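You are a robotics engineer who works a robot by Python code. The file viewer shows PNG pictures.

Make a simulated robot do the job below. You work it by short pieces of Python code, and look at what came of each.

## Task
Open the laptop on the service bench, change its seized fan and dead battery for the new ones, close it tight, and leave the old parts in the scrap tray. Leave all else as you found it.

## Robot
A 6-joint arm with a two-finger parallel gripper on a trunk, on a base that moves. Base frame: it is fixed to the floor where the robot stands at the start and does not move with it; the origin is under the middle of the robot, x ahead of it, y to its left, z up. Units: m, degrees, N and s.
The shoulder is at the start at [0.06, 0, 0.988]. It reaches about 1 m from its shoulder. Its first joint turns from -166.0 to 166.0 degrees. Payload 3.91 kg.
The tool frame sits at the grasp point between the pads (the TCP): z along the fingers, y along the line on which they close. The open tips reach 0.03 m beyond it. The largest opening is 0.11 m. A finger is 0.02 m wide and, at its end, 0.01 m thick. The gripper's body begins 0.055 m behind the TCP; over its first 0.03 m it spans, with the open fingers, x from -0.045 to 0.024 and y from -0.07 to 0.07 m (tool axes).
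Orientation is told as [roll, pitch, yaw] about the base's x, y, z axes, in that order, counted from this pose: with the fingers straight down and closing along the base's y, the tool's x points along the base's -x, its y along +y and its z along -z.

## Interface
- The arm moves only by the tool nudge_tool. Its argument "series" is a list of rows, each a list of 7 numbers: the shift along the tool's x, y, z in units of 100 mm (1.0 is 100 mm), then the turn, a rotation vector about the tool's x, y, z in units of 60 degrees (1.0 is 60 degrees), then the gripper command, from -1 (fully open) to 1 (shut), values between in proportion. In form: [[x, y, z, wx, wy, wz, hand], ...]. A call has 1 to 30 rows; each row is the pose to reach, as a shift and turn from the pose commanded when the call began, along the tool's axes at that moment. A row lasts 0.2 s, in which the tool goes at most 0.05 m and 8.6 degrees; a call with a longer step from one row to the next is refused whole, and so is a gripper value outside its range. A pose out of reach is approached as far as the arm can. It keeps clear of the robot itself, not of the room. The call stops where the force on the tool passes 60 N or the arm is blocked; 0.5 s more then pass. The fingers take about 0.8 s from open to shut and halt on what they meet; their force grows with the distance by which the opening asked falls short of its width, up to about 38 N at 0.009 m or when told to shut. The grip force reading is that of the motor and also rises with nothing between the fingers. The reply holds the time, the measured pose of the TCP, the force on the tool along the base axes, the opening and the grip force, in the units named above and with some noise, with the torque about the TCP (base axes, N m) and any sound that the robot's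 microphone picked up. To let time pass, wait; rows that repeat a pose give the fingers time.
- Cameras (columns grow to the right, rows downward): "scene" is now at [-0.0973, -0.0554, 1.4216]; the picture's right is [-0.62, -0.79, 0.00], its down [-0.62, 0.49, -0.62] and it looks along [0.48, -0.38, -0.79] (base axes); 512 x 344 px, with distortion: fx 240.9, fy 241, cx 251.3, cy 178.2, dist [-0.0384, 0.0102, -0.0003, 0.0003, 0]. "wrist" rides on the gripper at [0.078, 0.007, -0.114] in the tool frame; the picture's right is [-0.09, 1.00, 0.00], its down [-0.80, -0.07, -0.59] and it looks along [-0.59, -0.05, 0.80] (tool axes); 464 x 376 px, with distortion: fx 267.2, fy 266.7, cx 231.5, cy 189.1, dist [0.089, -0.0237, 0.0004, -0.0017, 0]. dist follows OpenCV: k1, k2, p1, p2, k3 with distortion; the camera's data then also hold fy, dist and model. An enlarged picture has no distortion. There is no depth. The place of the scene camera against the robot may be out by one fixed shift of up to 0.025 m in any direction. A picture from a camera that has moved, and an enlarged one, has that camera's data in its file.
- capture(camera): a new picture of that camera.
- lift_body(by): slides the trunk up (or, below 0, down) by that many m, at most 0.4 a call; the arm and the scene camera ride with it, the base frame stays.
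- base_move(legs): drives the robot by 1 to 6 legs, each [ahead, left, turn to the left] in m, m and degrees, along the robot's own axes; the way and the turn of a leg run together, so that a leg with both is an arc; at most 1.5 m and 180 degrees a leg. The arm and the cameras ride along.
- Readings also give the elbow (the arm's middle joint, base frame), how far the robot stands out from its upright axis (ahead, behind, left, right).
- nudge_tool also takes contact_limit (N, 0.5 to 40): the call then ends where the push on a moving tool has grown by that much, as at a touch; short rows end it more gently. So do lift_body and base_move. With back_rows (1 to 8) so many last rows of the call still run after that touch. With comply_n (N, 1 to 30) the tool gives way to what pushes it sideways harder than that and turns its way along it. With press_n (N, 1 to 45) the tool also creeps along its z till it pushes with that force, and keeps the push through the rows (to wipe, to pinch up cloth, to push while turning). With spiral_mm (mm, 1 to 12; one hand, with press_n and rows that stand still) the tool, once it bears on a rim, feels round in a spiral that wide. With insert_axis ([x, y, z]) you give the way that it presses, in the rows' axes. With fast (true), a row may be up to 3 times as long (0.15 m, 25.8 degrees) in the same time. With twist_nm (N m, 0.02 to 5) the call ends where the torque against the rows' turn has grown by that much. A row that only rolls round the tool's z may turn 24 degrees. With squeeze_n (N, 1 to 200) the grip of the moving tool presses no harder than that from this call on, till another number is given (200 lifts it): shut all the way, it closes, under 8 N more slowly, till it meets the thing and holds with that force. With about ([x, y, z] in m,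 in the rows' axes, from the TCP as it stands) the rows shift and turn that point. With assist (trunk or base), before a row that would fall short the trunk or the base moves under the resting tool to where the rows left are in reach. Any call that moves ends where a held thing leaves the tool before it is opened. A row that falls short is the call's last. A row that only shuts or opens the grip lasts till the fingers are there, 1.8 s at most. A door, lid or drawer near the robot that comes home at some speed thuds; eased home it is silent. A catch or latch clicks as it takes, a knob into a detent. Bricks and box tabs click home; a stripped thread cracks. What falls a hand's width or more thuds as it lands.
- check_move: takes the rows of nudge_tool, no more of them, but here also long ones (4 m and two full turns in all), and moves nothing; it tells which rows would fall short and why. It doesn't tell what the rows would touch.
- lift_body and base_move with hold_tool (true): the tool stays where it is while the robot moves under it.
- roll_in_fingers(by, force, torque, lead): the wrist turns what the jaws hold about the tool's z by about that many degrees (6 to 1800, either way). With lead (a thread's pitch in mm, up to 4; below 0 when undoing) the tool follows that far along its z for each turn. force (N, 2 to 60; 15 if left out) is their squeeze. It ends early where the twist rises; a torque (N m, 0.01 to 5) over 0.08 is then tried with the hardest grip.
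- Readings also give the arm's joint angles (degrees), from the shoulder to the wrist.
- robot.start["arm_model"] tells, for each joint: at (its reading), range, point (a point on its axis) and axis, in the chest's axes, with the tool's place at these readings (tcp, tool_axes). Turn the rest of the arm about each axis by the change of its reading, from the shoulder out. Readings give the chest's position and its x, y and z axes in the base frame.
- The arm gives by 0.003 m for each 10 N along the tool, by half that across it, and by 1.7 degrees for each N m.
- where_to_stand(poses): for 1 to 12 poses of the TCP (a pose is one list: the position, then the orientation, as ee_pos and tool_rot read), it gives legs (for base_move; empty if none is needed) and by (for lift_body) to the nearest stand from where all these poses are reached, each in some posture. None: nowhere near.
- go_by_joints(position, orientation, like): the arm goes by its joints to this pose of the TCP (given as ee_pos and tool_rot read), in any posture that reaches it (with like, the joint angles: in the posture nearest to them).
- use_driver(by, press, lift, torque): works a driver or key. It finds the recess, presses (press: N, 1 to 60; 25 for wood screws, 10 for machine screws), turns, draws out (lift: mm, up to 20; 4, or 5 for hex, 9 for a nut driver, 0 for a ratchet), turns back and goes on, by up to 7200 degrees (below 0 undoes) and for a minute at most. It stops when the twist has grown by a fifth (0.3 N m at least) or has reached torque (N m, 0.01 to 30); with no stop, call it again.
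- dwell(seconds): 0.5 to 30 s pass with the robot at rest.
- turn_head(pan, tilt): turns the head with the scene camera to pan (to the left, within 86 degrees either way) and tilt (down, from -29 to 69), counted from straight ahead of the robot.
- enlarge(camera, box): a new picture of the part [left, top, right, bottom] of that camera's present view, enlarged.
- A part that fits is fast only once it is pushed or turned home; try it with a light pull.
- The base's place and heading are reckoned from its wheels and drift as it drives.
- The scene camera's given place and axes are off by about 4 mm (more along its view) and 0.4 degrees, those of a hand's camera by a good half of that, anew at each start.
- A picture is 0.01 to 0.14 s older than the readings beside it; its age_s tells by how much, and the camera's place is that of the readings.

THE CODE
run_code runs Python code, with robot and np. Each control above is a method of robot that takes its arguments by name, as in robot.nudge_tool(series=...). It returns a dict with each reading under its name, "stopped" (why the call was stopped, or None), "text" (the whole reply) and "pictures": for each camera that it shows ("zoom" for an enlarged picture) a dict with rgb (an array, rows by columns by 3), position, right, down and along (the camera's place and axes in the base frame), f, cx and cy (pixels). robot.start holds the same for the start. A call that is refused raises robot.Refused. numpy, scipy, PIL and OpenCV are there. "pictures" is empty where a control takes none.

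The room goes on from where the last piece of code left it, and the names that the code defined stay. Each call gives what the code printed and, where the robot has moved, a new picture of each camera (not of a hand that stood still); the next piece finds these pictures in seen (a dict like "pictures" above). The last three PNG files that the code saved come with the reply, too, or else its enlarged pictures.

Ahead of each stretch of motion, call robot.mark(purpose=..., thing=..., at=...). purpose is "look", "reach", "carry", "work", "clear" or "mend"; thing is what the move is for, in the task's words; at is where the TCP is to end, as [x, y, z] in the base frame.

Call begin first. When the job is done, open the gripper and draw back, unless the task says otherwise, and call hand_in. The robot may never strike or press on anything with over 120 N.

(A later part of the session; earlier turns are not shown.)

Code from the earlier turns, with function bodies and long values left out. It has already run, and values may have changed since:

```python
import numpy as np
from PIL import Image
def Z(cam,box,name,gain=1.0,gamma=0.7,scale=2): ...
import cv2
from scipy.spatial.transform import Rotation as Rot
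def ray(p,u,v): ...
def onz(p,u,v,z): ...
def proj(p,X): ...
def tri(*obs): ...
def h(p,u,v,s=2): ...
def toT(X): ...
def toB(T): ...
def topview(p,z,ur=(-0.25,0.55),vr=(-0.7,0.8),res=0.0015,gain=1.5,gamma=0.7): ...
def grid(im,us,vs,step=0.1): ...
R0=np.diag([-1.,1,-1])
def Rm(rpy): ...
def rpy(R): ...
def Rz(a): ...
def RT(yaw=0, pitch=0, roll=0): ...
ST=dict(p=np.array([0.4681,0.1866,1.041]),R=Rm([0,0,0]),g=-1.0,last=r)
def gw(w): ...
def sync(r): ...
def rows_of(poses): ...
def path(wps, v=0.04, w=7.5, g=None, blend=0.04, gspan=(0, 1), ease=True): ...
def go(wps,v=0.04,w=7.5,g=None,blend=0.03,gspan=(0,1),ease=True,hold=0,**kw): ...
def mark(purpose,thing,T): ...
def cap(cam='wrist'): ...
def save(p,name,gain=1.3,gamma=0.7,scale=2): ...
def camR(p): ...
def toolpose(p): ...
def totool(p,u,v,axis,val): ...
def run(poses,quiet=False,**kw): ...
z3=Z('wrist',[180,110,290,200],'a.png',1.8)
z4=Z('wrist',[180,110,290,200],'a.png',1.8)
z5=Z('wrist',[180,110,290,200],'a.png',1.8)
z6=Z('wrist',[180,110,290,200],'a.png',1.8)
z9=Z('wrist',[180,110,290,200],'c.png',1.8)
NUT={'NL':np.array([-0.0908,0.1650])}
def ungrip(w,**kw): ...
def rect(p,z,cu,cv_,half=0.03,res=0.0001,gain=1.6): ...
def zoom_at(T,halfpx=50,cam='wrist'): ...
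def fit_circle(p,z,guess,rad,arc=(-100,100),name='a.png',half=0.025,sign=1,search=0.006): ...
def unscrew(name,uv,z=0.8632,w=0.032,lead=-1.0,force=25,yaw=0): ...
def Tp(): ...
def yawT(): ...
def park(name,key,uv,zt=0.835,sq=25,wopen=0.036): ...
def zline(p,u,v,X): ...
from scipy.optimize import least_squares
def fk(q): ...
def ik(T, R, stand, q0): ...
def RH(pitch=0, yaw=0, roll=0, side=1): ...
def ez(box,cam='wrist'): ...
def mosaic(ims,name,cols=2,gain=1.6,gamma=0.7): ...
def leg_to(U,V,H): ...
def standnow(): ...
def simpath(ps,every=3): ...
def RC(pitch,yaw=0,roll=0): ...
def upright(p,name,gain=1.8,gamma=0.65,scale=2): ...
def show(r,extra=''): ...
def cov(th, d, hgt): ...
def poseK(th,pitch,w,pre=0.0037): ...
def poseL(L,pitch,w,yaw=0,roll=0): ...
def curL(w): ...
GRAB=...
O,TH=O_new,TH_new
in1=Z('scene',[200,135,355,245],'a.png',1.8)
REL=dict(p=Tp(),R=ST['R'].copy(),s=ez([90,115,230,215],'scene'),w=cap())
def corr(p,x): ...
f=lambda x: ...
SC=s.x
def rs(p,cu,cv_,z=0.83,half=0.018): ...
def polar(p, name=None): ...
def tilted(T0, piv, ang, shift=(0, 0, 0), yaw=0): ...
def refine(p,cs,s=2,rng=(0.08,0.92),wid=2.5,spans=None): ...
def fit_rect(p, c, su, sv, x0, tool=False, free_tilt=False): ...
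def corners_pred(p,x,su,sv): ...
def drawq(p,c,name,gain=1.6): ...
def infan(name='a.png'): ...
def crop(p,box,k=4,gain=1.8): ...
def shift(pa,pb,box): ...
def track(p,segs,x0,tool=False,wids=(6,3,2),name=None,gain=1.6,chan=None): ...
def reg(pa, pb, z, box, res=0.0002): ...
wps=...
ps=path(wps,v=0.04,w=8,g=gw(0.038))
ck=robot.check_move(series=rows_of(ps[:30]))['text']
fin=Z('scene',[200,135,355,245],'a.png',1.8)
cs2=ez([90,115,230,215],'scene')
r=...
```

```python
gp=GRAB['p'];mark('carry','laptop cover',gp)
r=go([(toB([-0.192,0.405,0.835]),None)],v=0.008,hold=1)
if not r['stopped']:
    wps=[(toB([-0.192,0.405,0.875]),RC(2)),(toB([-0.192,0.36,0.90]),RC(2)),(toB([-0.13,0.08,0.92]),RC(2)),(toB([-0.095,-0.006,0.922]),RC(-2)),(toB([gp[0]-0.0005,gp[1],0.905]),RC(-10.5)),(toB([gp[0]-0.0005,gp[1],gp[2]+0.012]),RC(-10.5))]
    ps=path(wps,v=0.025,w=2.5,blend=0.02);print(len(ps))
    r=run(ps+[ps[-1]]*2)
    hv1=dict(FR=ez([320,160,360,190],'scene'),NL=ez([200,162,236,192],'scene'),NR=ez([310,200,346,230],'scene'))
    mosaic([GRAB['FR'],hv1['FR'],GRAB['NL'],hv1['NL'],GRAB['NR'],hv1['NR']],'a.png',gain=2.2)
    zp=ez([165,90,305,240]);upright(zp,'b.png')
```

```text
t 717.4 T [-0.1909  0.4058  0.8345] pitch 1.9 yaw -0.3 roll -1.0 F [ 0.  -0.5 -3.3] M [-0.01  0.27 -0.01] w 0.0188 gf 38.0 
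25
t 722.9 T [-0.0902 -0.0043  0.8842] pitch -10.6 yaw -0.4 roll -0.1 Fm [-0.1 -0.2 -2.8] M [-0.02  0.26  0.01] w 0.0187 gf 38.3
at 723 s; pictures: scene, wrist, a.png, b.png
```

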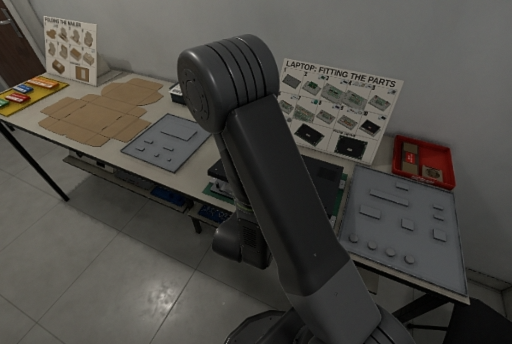

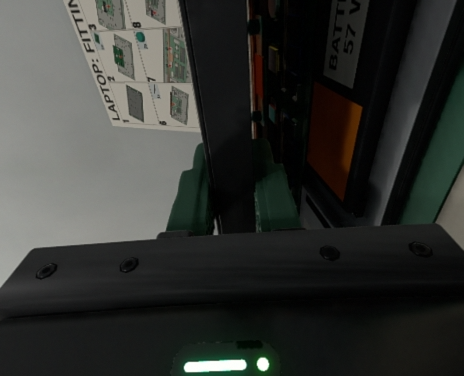

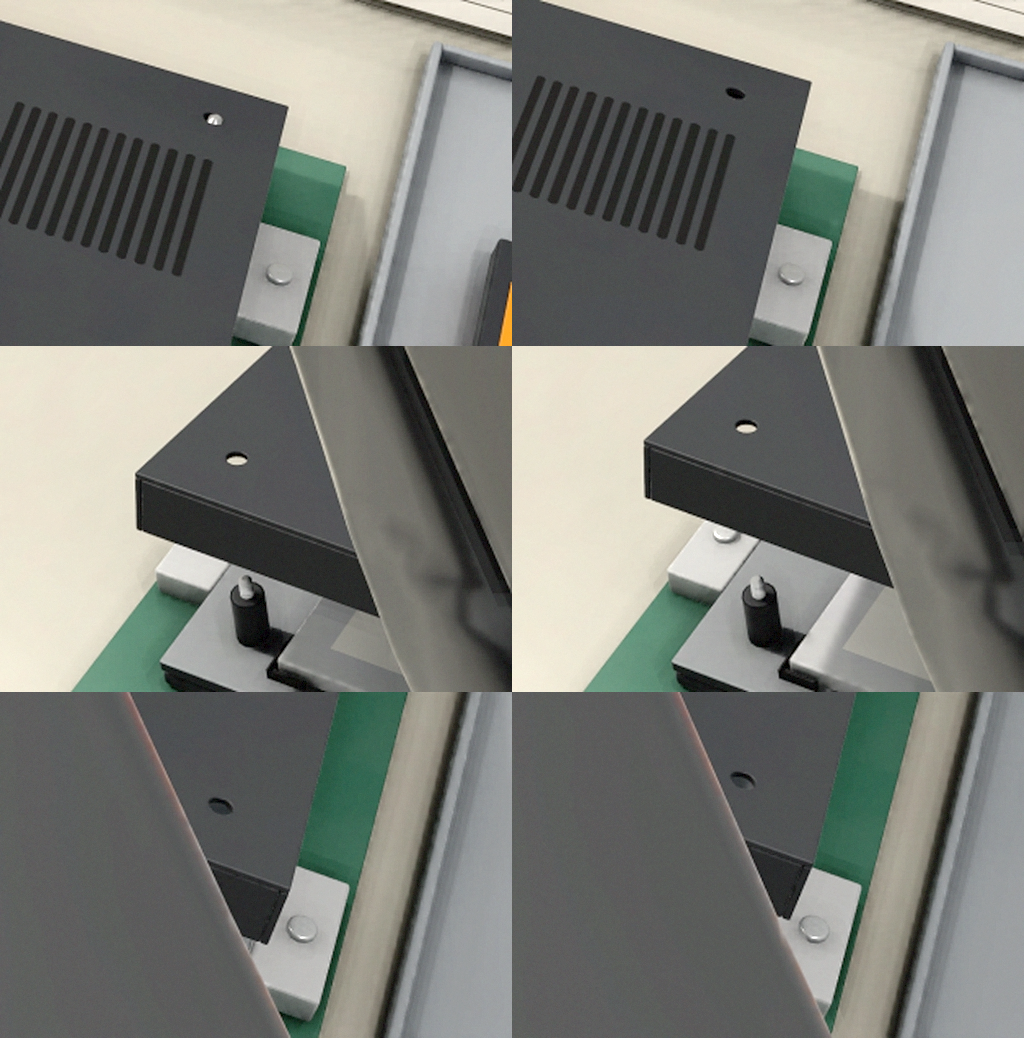

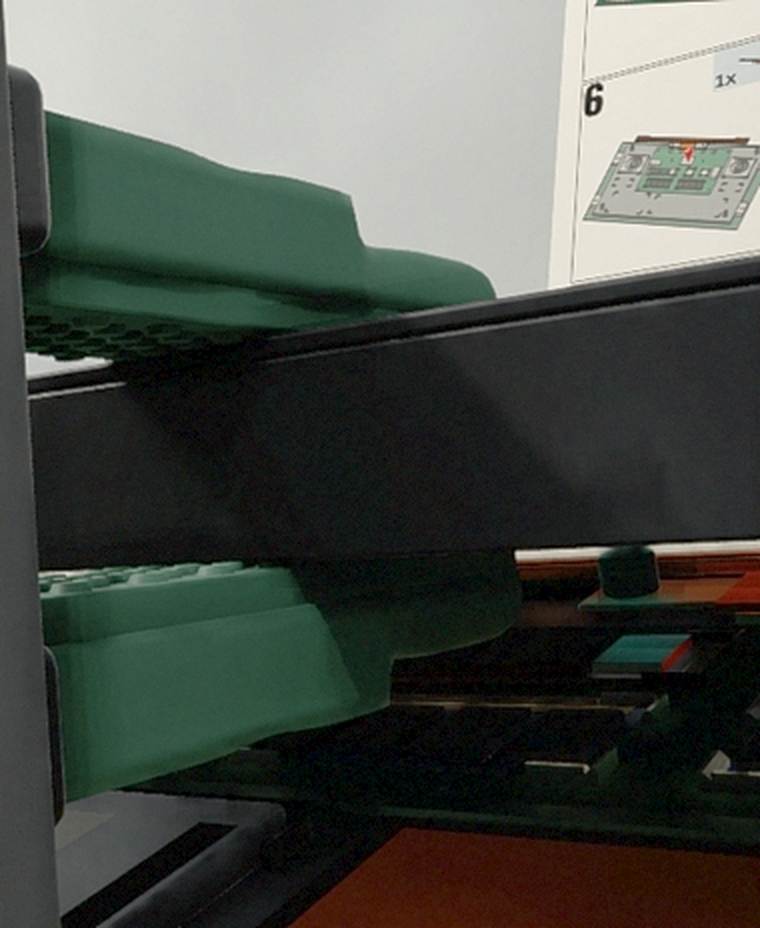

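```python
def match(pa,pb,box,rad=45):
    a=pa['rgb'][box[1]:box[3],box[0]:box[2]].astype('f4');x0,y0=max(box[0]-rad,0),max(box[1]-rad,0)
    res=cv2.matchTemplate(pb['rgb'][y0:box[3]+rad,x0:box[2]+rad].astype('f4'),a,cv2.TM_CCOEFF_NORMED);_,m,_,(x,y)=cv2.minMaxLoc(res)
    dx=(res[y,x+1]-res[y,x-1])/(2*(2*res[y,x]-res[y,x+1]-res[y,x-1]));dy=(res[y+1,x]-res[y-1,x])/(2*(2*res[y,x]-res[y+1,x]-res[y-1,x]))
    return np.array([x+dx+x0-box[0],y+dy+y0-box[1]]),m
HP={'FR':(cov(11.3,0.259,0.02)+[0,-0.192,0],(262,88,305,128),(255,255,305,295)),'NL':(cov(11.3,0.0,0.02)+[0,0.192,0],(118,108,165,155),(225,228,272,302)),'NR':(cov(11.3,0.02,0.02)+[0,-0.172,0],(202,98,240,130),(290,215,352,300))}
def cover_offset(hv,dz,sz=0.0008):
    obs=[]
    for k,(X,b,bf) in HP.items():
        d,m=match(GRAB[k],hv[k],b);df,mf=match(GRAB[k],hv[k],bf,6);print(k,d.round(2),round(m,2),df.round(2),round(mf,2));obs.append((corr(GRAB[k],SC),X,d-(df if mf>0.9 else 0)))
    piv=np.array([0.129,-0.006,0.838])
    def f(x):
        Rr=Rot.from_euler('xyz',x[3:6],degrees=True).as_matrix()
        return np.r_[np.concatenate([proj(p,toB(piv+x[:3]+Rr@(X-piv)))-proj(p,toB(X))-d for p,X,d in obs])/0.4,(x[2]-0.22*np.radians(-x[4])-dz)/sz,(x[3]-0.3)/0.25,x[4]/0.3]
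    s=least_squares(f,np.zeros(6),x_scale=[.001]*3+[1]*3);print(s.x,s.fun.round(1));print('sd',np.sqrt(np.diag(np.linalg.inv(s.jac.T@s.jac))));return s.x
print(toT(toolpose(zp)[0])-toT(toolpose(GRAB['wz'])[0]))
xo=cover_offset(hv1,0.011)
```

```text
[-0.001   0.0006  0.0114]
FR [ 11.12 -24.72] 1.0 [0.34 0.14] 0.93
NL [ -3.69 -32.29] 0.99 [-0.17  0.25] 0.97
NR [ 10.21 -26.26] 0.89 [0.12 0.07] 0.97
[ 0.0009 -0.0002  0.0109  0.2063 -0.0274 -0.1042] [-0.  -0.  -0.  -0.   0.1  0.  -0.3 -0.4 -0.1]
sd [0.0002 0.0001 0.0002 0.0464 0.0475 0.0281]
at 723 s; pictures: none, as the robot has not moved
```

```python
t=Tp()+[-0.0014,-0.0004,0]
r=go([(toB(t+[0,0,-0.002]),RC(-10.5,0.1)),(toB([t[0],t[1],gp[2]-0.0005]),RC(-10.8,0.1))],v=0.002,ease=False,blend=0,contact_limit=5,hold=2);print(Tp())
hv2=dict(FR=ez([320,160,360,190],'scene'),NL=ez([200,162,236,192],'scene'),NR=ez([310,200,346,230],'scene'))
mosaic([GRAB['FR'],hv2['FR'],GRAB['NL'],hv2['NL']],'a.png',gain=2.2)
zp=ez([165,90,305,240]);upright(zp,'b.png');d=toT(toolpose(zp)[0])-toT(toolpose(GRAB['wz'])[0]);print(d)
xo=cover_offset(hv2,d[2])
```

```text
t 724.9 T [-0.0913 -0.0069  0.8712] pitch -10.4 yaw -0.3 roll 0.1 Fm [-0.4  0.1 -1.4] M [-0.08 -0.1   0.02] w 0.0187 gf 37.9 
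[-0.0918 -0.0064  0.8712]
[-0.0035 -0.001   0.0002]
FR [5.01 3.28] 1.0 [0.47 0.1 ] 0.91
NL [3.94 8.13] 1.0 [0.1  0.57] 0.93
NR [4.95 8.41] 0.96 [0.14 0.17] 0.99
[-0.0008 -0.0015 -0.0001  0.0411 -0.2767  0.0361] [ 0.   0.1 -0.3 -0.2  0.3 -0.  -1.7 -1.  -0.9]
sd [0.0002 0.0001 0.0002 0.0477 0.0486 0.0282]
at 725 s; pictures: scene, wrist, a.png, b.png
```

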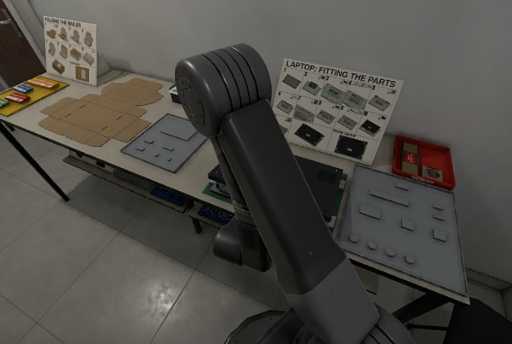

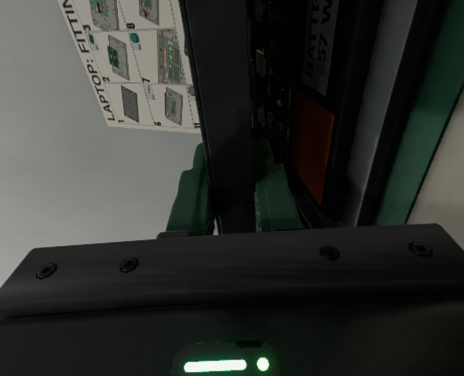

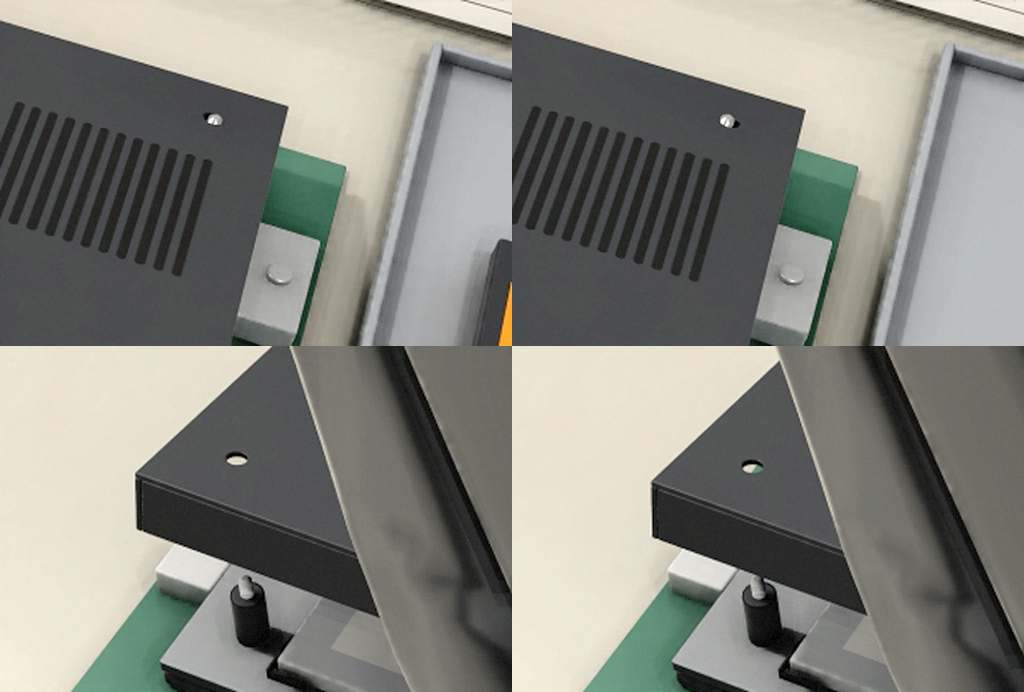

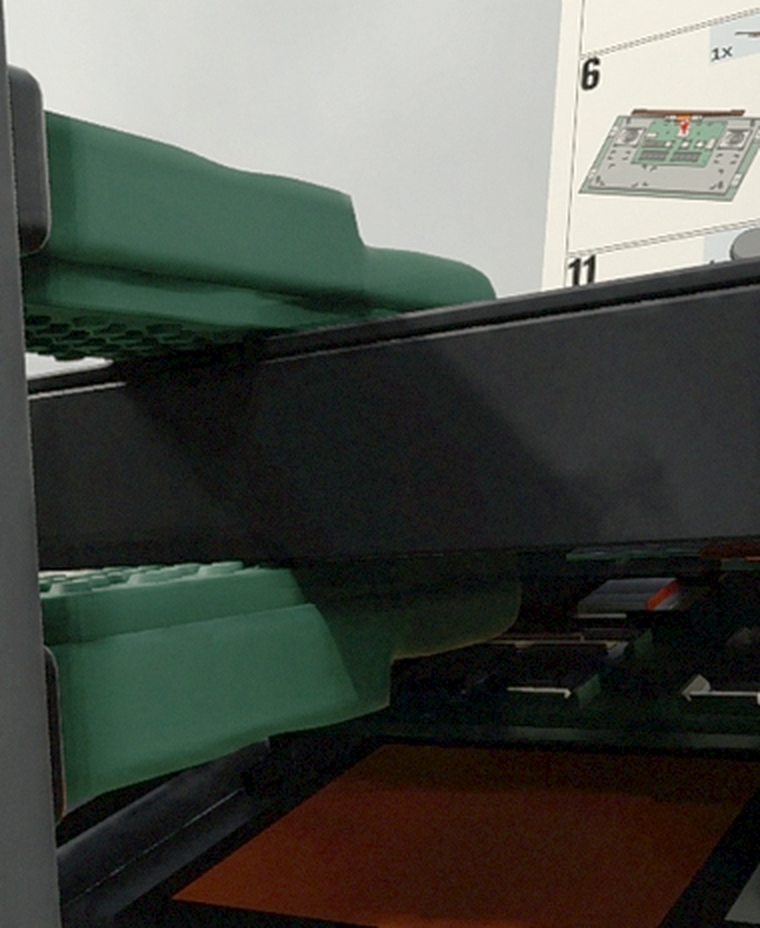

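```python
L0=curL(0.0187);print(L0)
def Lpath(keys,step=0.004,stepa=3):
    out=[]
    for (La,pa,wa),(Lb,pb,wb) in zip(keys[:-1],keys[1:]):
        n=int(np.ceil(max(np.linalg.norm(np.array(Lb)-La)/step,abs(pb-pa)/stepa,abs(wb-wa)/0.007)))
        for a in np.linspace(0,1,n+1)[1:]: out.append(poseL(np.array(La)+a*(np.array(Lb)-La),pa+a*(pb-pa),wa+a*(wb-wa)))
    return out
VV=-0.006
keys=[(L0,-10.8,0.0187),(L0+[-0.001,0,0.0005],-10.8,0.03),(np.array([-0.098,VV,0.846]),-22,0.045),(np.array([-0.1035,VV,0.8255]),-35,0.045)]
ps=Lpath(keys,0.005);print(len(ps));simpath(ps,5)
ck=robot.check_move(series=rows_of(ps))['text'];print(ck)
mark('work','laptop cover',toT(ps[-1][0]))
if ck.startswith('every row'):
    r=run(ps+[ps[-1]]*2)
    hv3=dict(FR=ez([320,160,360,190],'scene'),NL=ez([204,172,240,202],'scene'),NR=ez([310,204,346,234],'scene'),FL=ez([225,132,261,162],'scene'))
    mosaic([hv3['FL'],hv3['FR'],hv3['NL'],hv3['NR']],'a.png',gain=2.2)
    zp=ez([165,90,325,220]);upright(zp,'b.png')
```

```text
[-0.0675 -0.0064  0.8571]
14
0 [-0.092 -0.006  0.874] [ -88.   56.    0.  130. -118.   82.   95.] 0.0 elb [-0.25  0.01  1.27] wr [-0.29 -0.01  0.91]
5 [-0.105 -0.006  0.877] [ -90.   51.    0.  131. -116.   74.   92.] 0.0 elb [-0.27 -0.01  1.3 ] wr [-0.3  -0.01  0.94]
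10 [-0.113 -0.006  0.87 ] [ -90.   46.    0.  132. -115.   62.   88.] 0.0 elb [-0.28 -0.04  1.32] wr [-0.3  -0.01  0.96]
13 [-0.112 -0.006  0.859] [ -87.   44.    0.  131. -115.   52.   84.] 0.0 elb [-0.28 -0.06  1.33] wr [-0.28 -0.01  0.98]
every row is in reach
t 728.2 T [-0.1133 -0.0052  0.8595] pitch -34.8 yaw -0.2 roll -0.2 Fm [ 0.1 -0.2 -1.7] M [-0.02  0.   -0.02] w 0.0447 gf 0.4
at 728 s; pictures: scene, wrist, a.png, b.png
```

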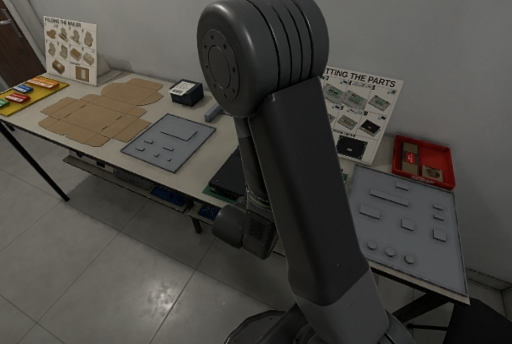

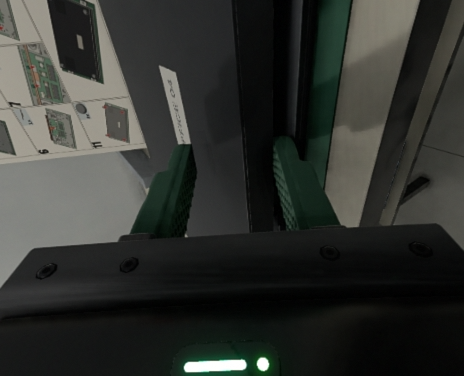

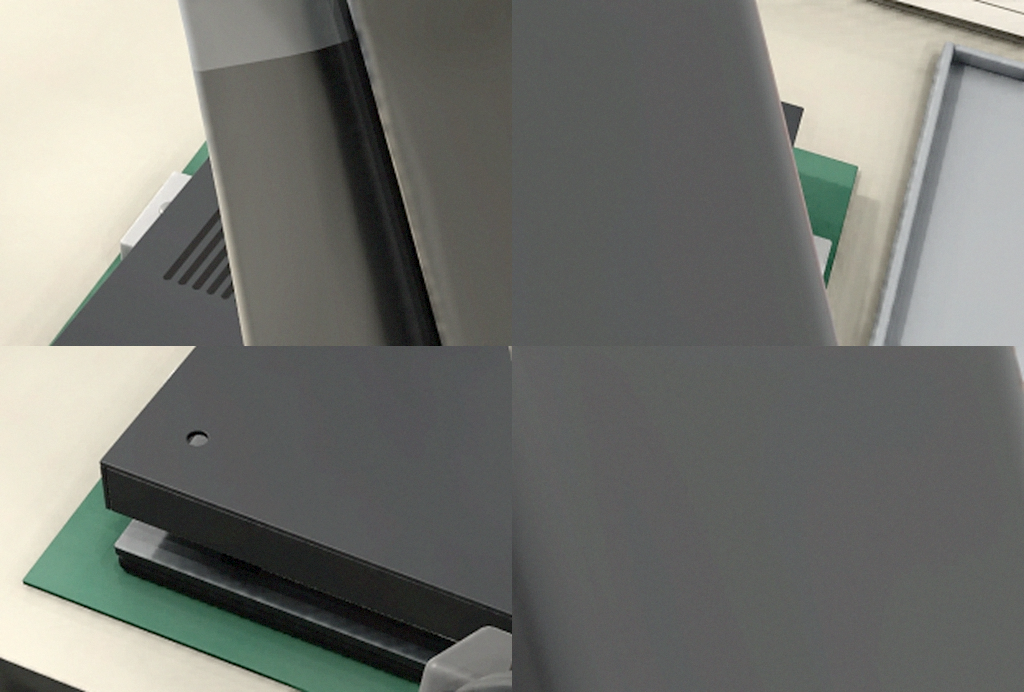

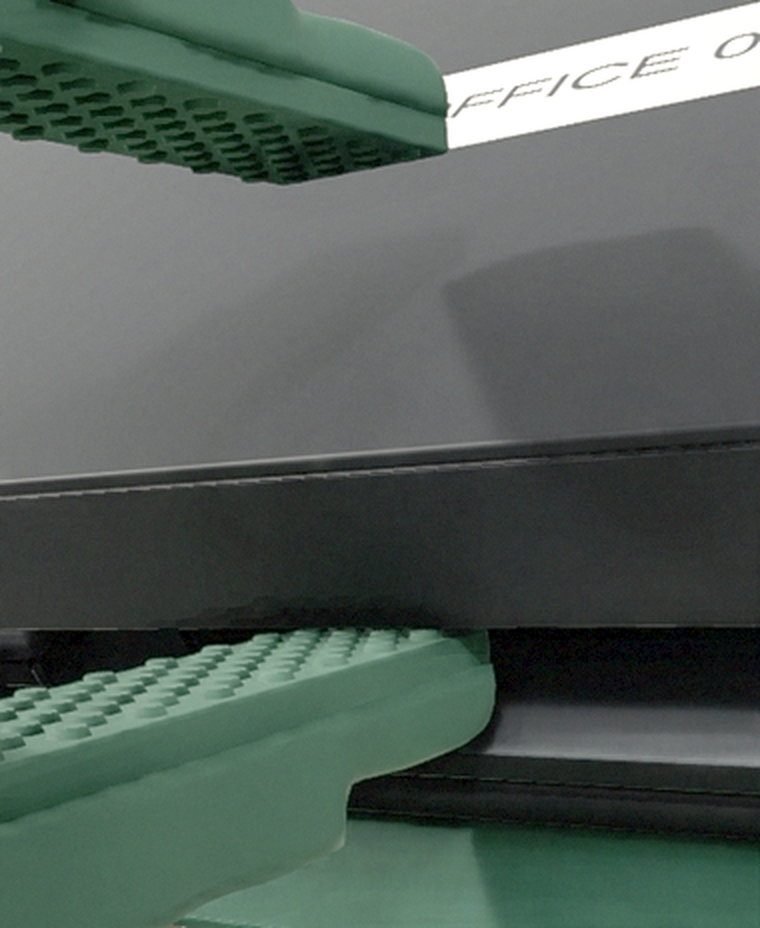

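```python
keys=[(np.array([-0.1035,VV,0.8255]),-35,0.045),(np.array([-0.1058,VV,0.8212]),-35,0.045),(np.array([-0.1092,VV,0.8172]),-35,0.045),(np.array([-0.113,VV,0.8162]),-35,0.045),(np.array([-0.122,VV,0.819]),-35,0.045)]
ps=Lpath(keys,0.002)
r=run(ps+[ps[-1]]*2,contact_limit=7)
hv4=dict(FR=ez([320,160,360,190],'scene'),NL=ez([204,172,240,202],'scene'),NR=ez([310,204,346,234],'scene'),FL=ez([225,132,261,162],'scene'))
mosaic([hv4['FL'],hv4['FR'],hv4['NL'],hv4['NR']],'a.png',gain=2.2)
zp=ez([165,90,325,220]);upright(zp,'b.png')
```

```text
t 729.6 T [-0.1137 -0.004   0.8563] pitch -34.7 yaw -0.4 roll -0.0 F [-0.  -0.7  2.9] M [-0.02 -0.02 -0.04] w 0.0441 gf 0.0 
   > stopped in row 4: the force on the tool changed by as much as was asked; the commanded pose now lies on the row's line, as far along as the tool got
at 730 s; pictures: scene, wrist, a.png, b.png
```

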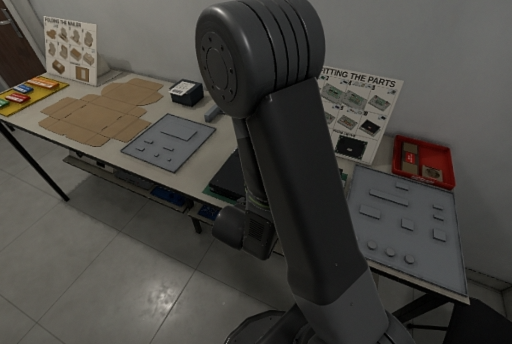

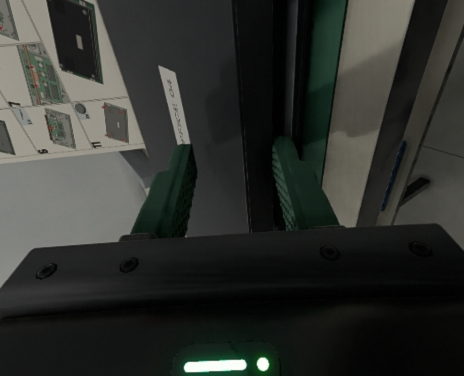

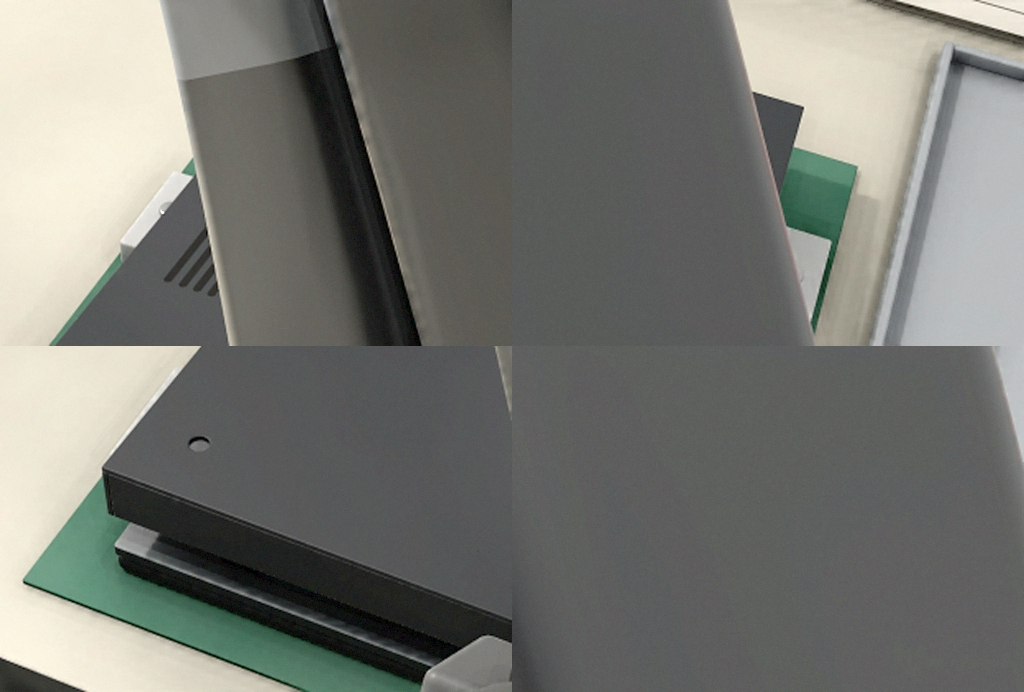

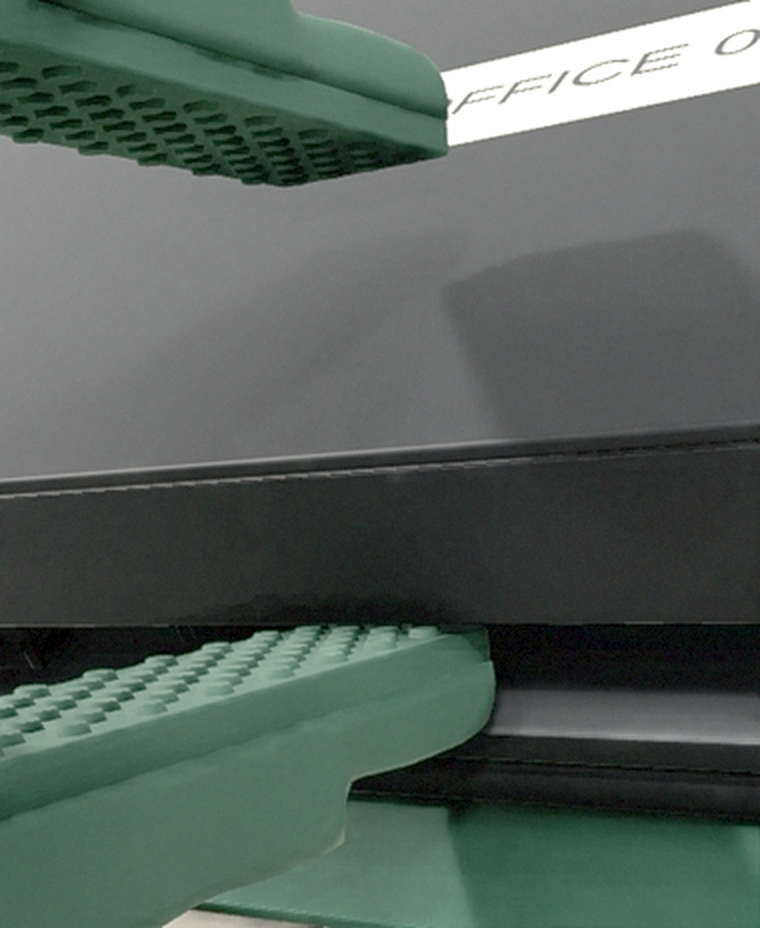

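```python
L0=curL(0.045);print(L0)
keys=[(L0,-35,0.045),(np.array([-0.108,VV,0.8228]),-35,0.045),(np.array([-0.111,VV,0.8208]),-35,0.045),(np.array([-0.1145,VV,0.8195]),-35,0.045),(np.array([-0.123,VV,0.821]),-35,0.045)]
ps=Lpath(keys,0.002)
r=run(ps+[ps[-1]]*2,contact_limit=10)
hv5=dict(FR=ez([320,160,360,190],'scene'),NL=ez([204,172,240,202],'scene'),NR=ez([310,204,346,234],'scene'),FL=ez([225,132,261,162],'scene'))
mosaic([hv5['FL'],hv5['FR'],hv5['NL'],hv5['NR']],'a.png',gain=2.2)
zp=ez([165,90,325,220]);upright(zp,'b.png')
```

```text
[-0.1047 -0.006   0.8225]
t 733.0 T [-0.1332 -0.0063  0.8535] pitch -35.2 yaw -0.5 roll 0.2 Fm [ 0.1 -0.1  0. ] M [ 0.    0.01 -0.02] w 0.0442 gf 0.1
at 733 s; pictures: scene, wrist, a.png, b.png
```

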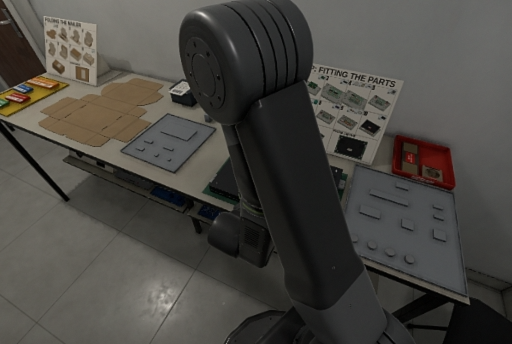

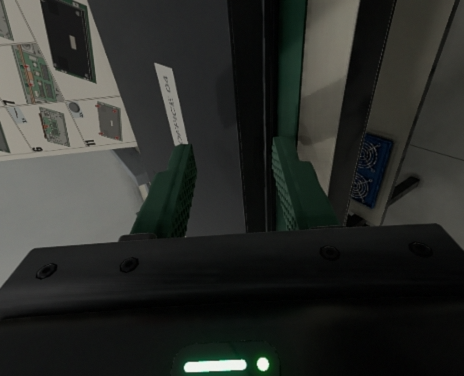

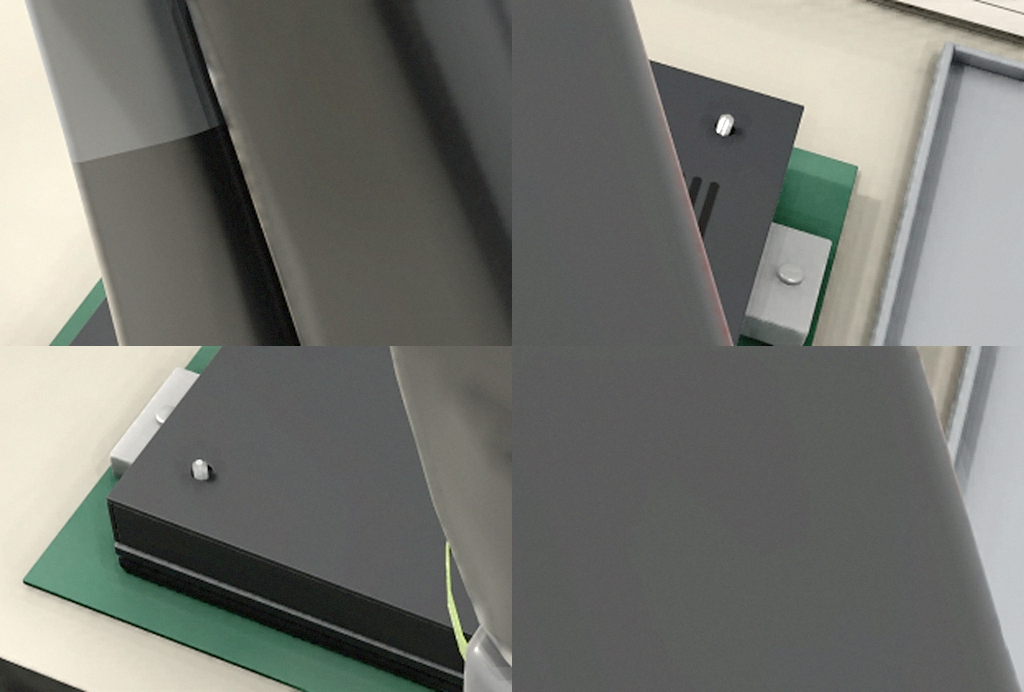

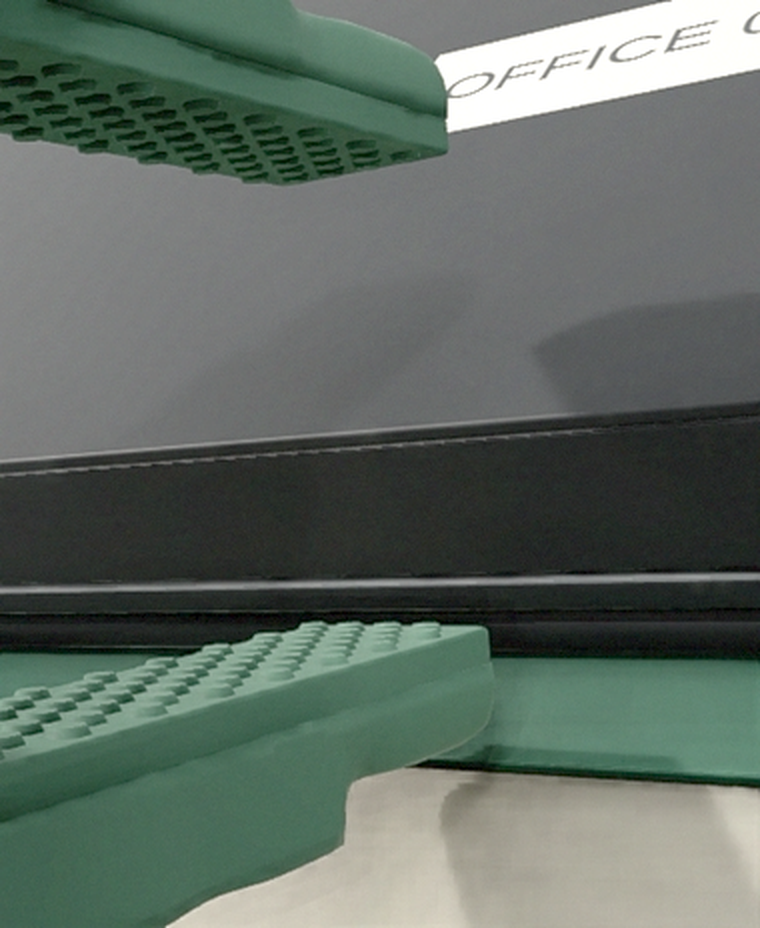

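```python
mark('reach','near right cover nut',[-0.091,-0.28,0.835])
wps=[(toB([-0.145,-0.02,0.90]),RC(-48)),(toB([-0.11,-0.20,0.925]),RT(15,-8)),(toB([-0.091,-0.28,0.875]),RT(0))]
ps=path(wps,v=0.035,w=7.5,g=gw(0.036));print(len(ps));simpath(ps,4)
ck=robot.check_move(series=rows_of(ps))['text'];print(ck)
def nut_in_tool(zt,guess=(0,0),name='a.png',search=0.007):
    # far rim of the nut's top, in the tool-aligned frame (U=-x, V=y, z=-z)
    p=ez([175,85,295,200]);pt,Rt=toolpose(p);q=dict(p)
    Rv=Rz(np.degrees(TH))@R0@Rt.T;c0=toB([0,0,0])
    q['position']=c0+Rv@(p['position']-pt)
    for k in ('right','down','along'): q[k]=Rv@p[k]
    return q
if ck.startswith('every row'):
    r=run(ps+[ps[-1]]*2)
    q=nut_in_tool(0);zt=0.815-toT(toolpose(cap())[0])[2]
    print(zt,fit_circle(q,zt,[0,0],0.012,name='a.png'))
    cl=Z('scene',[200,135,355,245],'b.png',1.8)
```

```text
17
0 [-0.135 -0.009  0.865] [ -90.   41.    0.  133. -110.   49.   82.] 0.0 elb [-0.3  -0.07  1.35] wr [-0.3  -0.01  0.99]
4 [-0.137 -0.061  0.906] [-86.  24.   0. 133. -77.  32.  60.] 0.0 elb [-0.34 -0.17  1.4 ] wr [-0.25 -0.05  1.07]
8 [-0.124 -0.127  0.915] [-76.  17.   0. 131. -43.  29.  44.] 0.0 elb [-0.35 -0.23  1.41] wr [-0.2  -0.11  1.11]
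12 [-0.111 -0.194  0.921] [-58.  14.   0. 124.  -7.  34.  20.] 0.0 elb [-0.36 -0.26  1.42] wr [-0.14 -0.2   1.12]
16 [-0.091 -0.28   0.875] [-39.  24.   0. 120.  -0.  36.  13.] 0.0 elb [-0.27 -0.26  1.4 ] wr [-0.09 -0.28  1.08]
every row is in reach
t 737.6 T [-0.0905 -0.2782  0.8743] rot [ 0.   0.  -0.3] Fm [ 0.2  0.  -0.1] M [-0.01 -0.   -0.01] w 0.0357 gf 0.2 
-0.05889549809697203 (array([ 0.0004, -0.002 ]), np.float32(12.947326))
at 738 s; pictures: scene, wrist, a.png, b.png
```

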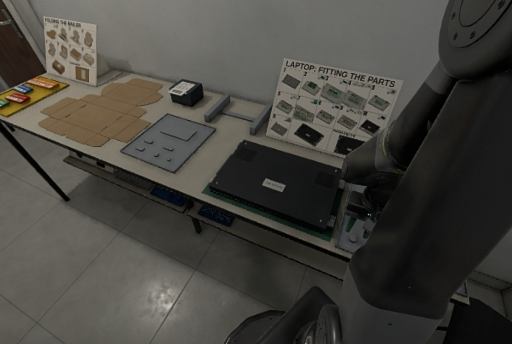

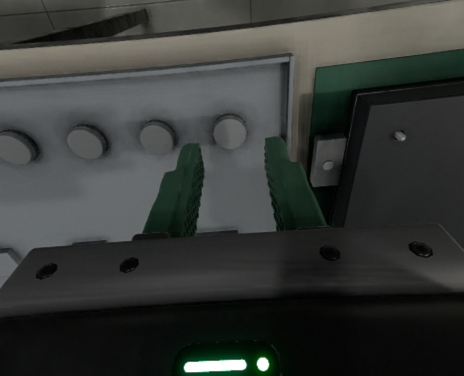

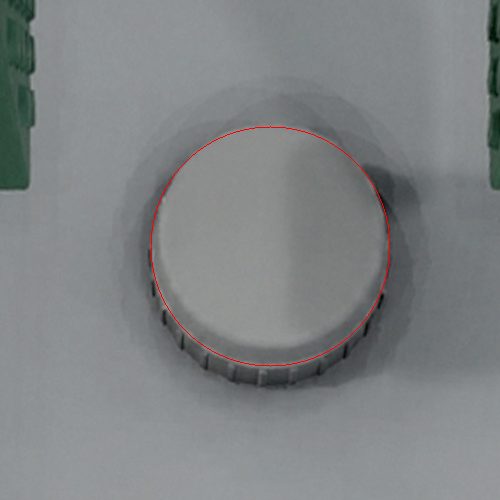

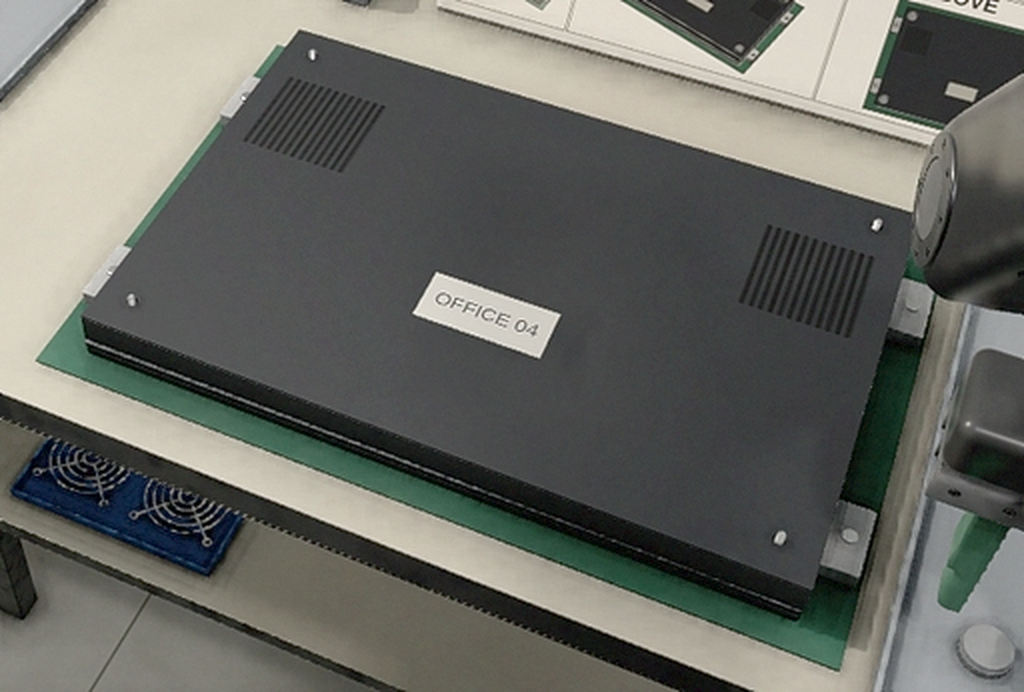

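```python
def nut_pick(name,zg=0.8352):
    q=nut_in_tool(0);zt=0.815-toT(toolpose(cap())[0])[2];c,sc=fit_circle(q,zt,[0,0],0.012,name=None);print('nut in tool',c,sc)
    assert sc>8 and np.abs(c).max()<0.0055
    t=Tp()[:2]+c-[0,0.0005]
    r=go([(toB([*t,zg+0.008]),RT(0)),(toB([*t,zg]),RT(0))],v=0.012,blend=0.003,hold=1)
    r=run([(ST['p'],ST['R'],1.0)]*3,squeeze_n=25)
    return r
def nut_to(name,key,zh=0.888):
    t=Tp();u=NUT[key];mark('carry',name,[*u,0.867])
    far=np.linalg.norm(u-t[:2])>0.2
    wps=[(toB([t[0],t[1],0.895]),None)]+([(toB([*(0.25*t[:2]+0.75*u),0.925]),None)] if far else [(toB([*(0.3*t[:2]+0.7*u),0.905]),None)])+[(toB([*u,zh+0.015]),None),(toB([*u,zh]),RT(0))]
    r=go(wps,v=0.04 if far else 0.03,blend=0.015,hold=2)
    q=nut_in_tool(0);zt=toT(toolpose(cap())[0])[2]
    n,sc=fit_circle(q,-0.0205,[0,0],0.012,name=None,arc=(-60,60),search=0.004);print('held nut',n,sc)
    a=grid(*rect(q,-0.0205,0,0,0.02,0.00008,1.8),step=0.005);b=grid(*rect(q,0.8405-zt,0,0,0.012,0.00005,1.8),step=0.002)
    cv2.circle(a,(int((0.02-n[1])/0.00008),int((0.02-n[0])/0.00008)),150,(255,0,0),1)
    mosaic([a,b],'a.png');return q,zt,n
r=nut_pick('near right cover nut')
q,zt,n=nut_to('near right cover nut','NR')
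```

```text
nut in tool [ 0.0004 -0.002 ] 13.124683
t 738.9 T [-0.0907 -0.282   0.8346] rot [ 0.   0.  -0.3] F [ 0.3 -0.3 -0.3] M [0.02 0.01 0.01] w 0.0357 gf 0.1 
t 740.5 T [-0.0912 -0.2818  0.8341] rot [-0.1  0.1 -0.3] Fm [-0.  -0.1 -0.2] M [-0.01 -0.04 -0.02] w 0.0229 gf 21.6 
t 742.8 T [-0.0897 -0.1769  0.8882] rot [-0.2  0.1 -0.2] Fm [-0.3  0.  -0.4] M [ 0.01 -0.04 -0.02] w 0.0229 gf 21.3 
held nut [0.0036 0.0004] 13.221773
at 743 s; pictures: scene, wrist, a.png
```

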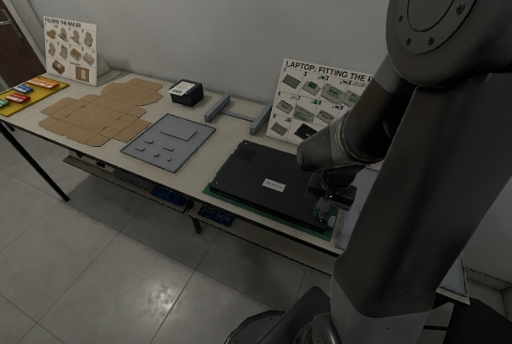

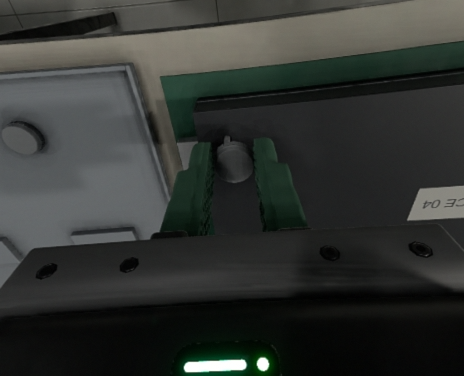

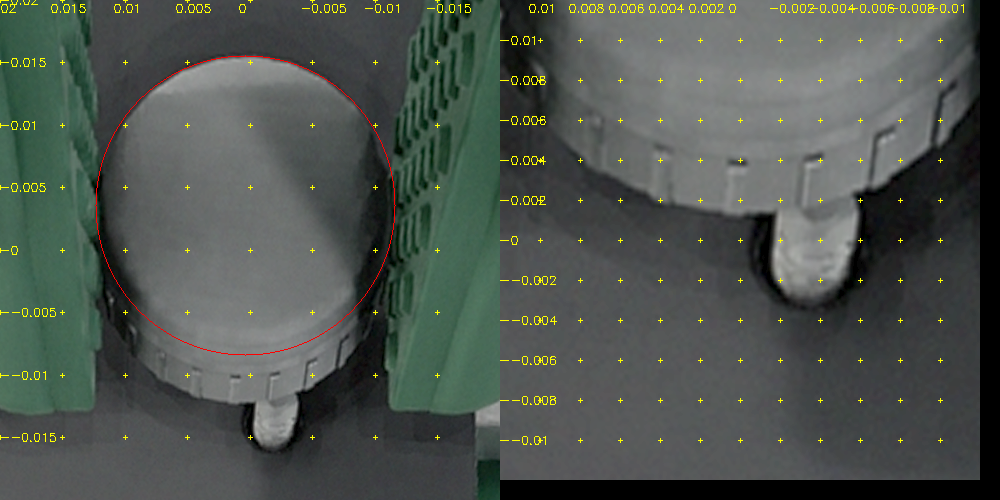

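```python
def toolview(p):
    pt,Rt=toolpose(p);q=dict(p);Rv=Rz(np.degrees(TH))@R0@Rt.T
    q['position']=toB([0,0,0])+Rv@(p['position']-pt)
    for k in ('right','down','along'): q[k]=Rv@p[k]
    return q
hn=ez([180,110,290,200])
for nm,p in (('z3',z3),('z4',z4),('z5',z5),('z6',z6),('z9',z9),('now',hn)):
    qq=toolview(p);print(nm,fit_circle(qq,-0.0195,[0,0],0.012,name=None,arc=(-55,55),search=0.004),fit_circle(qq,-0.0275,[0,0],0.0121,name=None,arc=(140,220),search=0.004))
mosaic([z6,hn],'a.png',gain=2)
save(ez([205,120,255,160]),'b.png',2.2)
sn=zoom_at([-0.0895,-0.1785,0.85],18,'scene');save(sn,'c.png',2.2)
```

```text
z3 (array([-0.0005,  0.0005]), np.float32(15.0)) (array([0.0002, 0.0002]), np.float32(15.0))
z4 (array([-0.0004,  0.0008]), np.float32(15.0)) (array([0.0005, 0.0007]), np.float32(15.0))
z5 (array([-0.0005,  0.0008]), np.float32(15.0)) (array([0.0001, 0.0008]), np.float32(15.0))
z6 (array([-0.0006, -0.0006]), np.float32(2.594989)) (array([0.0006, 0.0003]), np.float32(15.0))
z9 (array([-0.0013,  0.0005]), np.float32(3.8485942)) (array([0.0032, 0.0003]), np.float32(14.368766))
now (array([0.0026, 0.0007]), np.float32(14.633031)) (array([0.0035, 0.0003]), np.float32(13.594161))
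at 743 s; pictures: a.png, b.png, c.png
```

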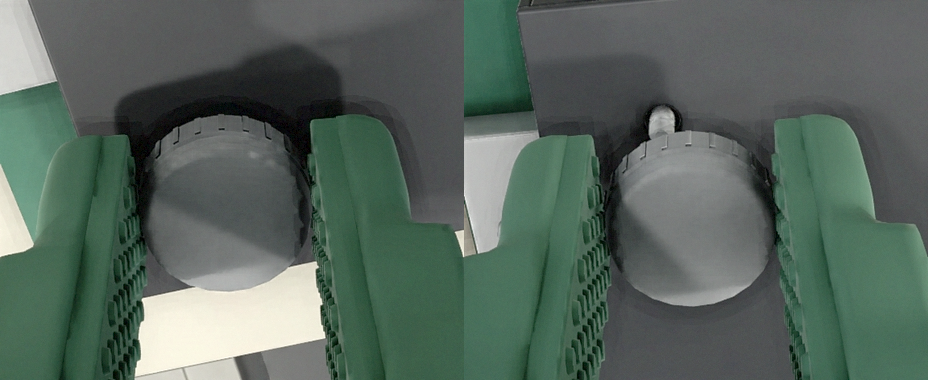

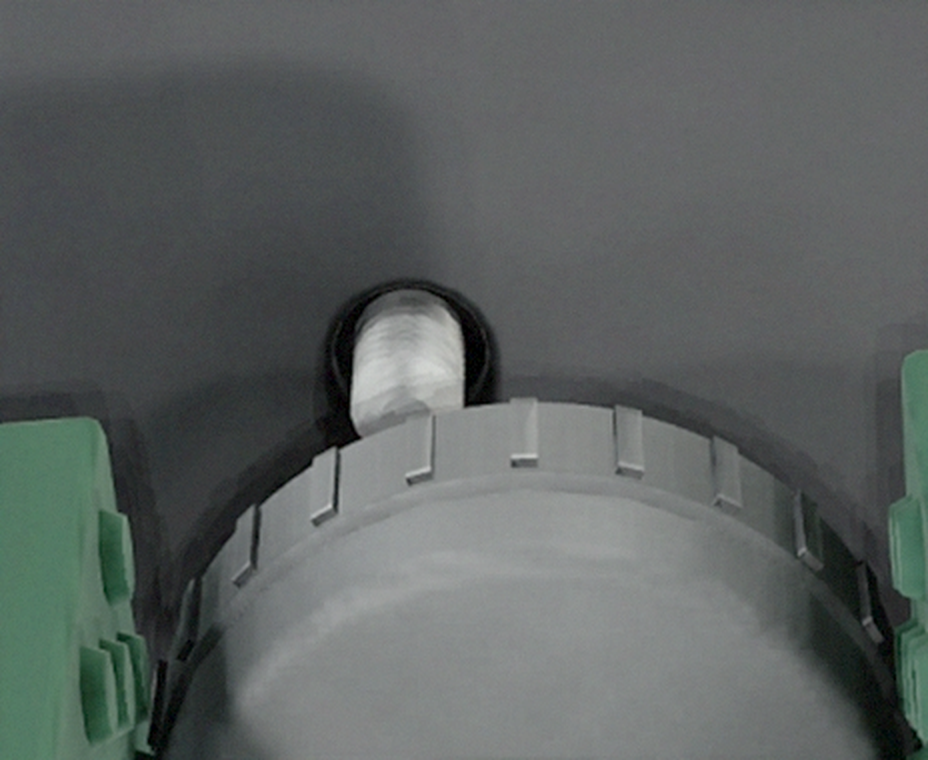

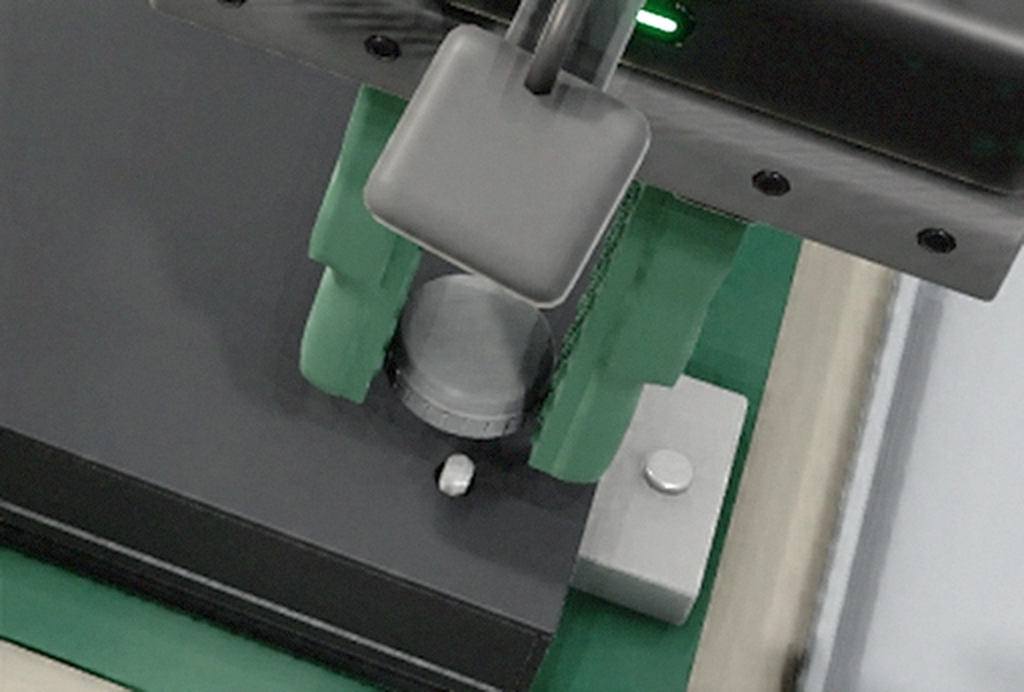

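```python
pb=ez([205,120,255,160]);qb=toolview(pb);zt=toT(toolpose(pb)[0])[2];print(zt,toT(toolpose(pb)[0]))
print('hole',toT(onz(*h(qb,412,347),0.8355-zt)),'cone base',toT(onz(*h(qb,408,412),0.8393-zt)))
print('base frame',toT(onz(*h(pb,412,347),0.8355)),toT(onz(*h(pb,408,412),0.8393)))
im=grid(*rect(qb,0.8355-zt,0,-0.003,0.008,0.00002,2.2),step=0.001);Image.fromarray(im).save('a.png')
```

```text
0.8885189388899901 [-0.0889 -0.1742  0.8885]
hole [ 0.0014 -0.0037 -0.053 ] cone base [ 0.0021 -0.0038 -0.0492]
base frame [-0.0877 -0.1779  0.8355] [-0.087  -0.1781  0.8393]
at 743 s; pictures: a.png
```

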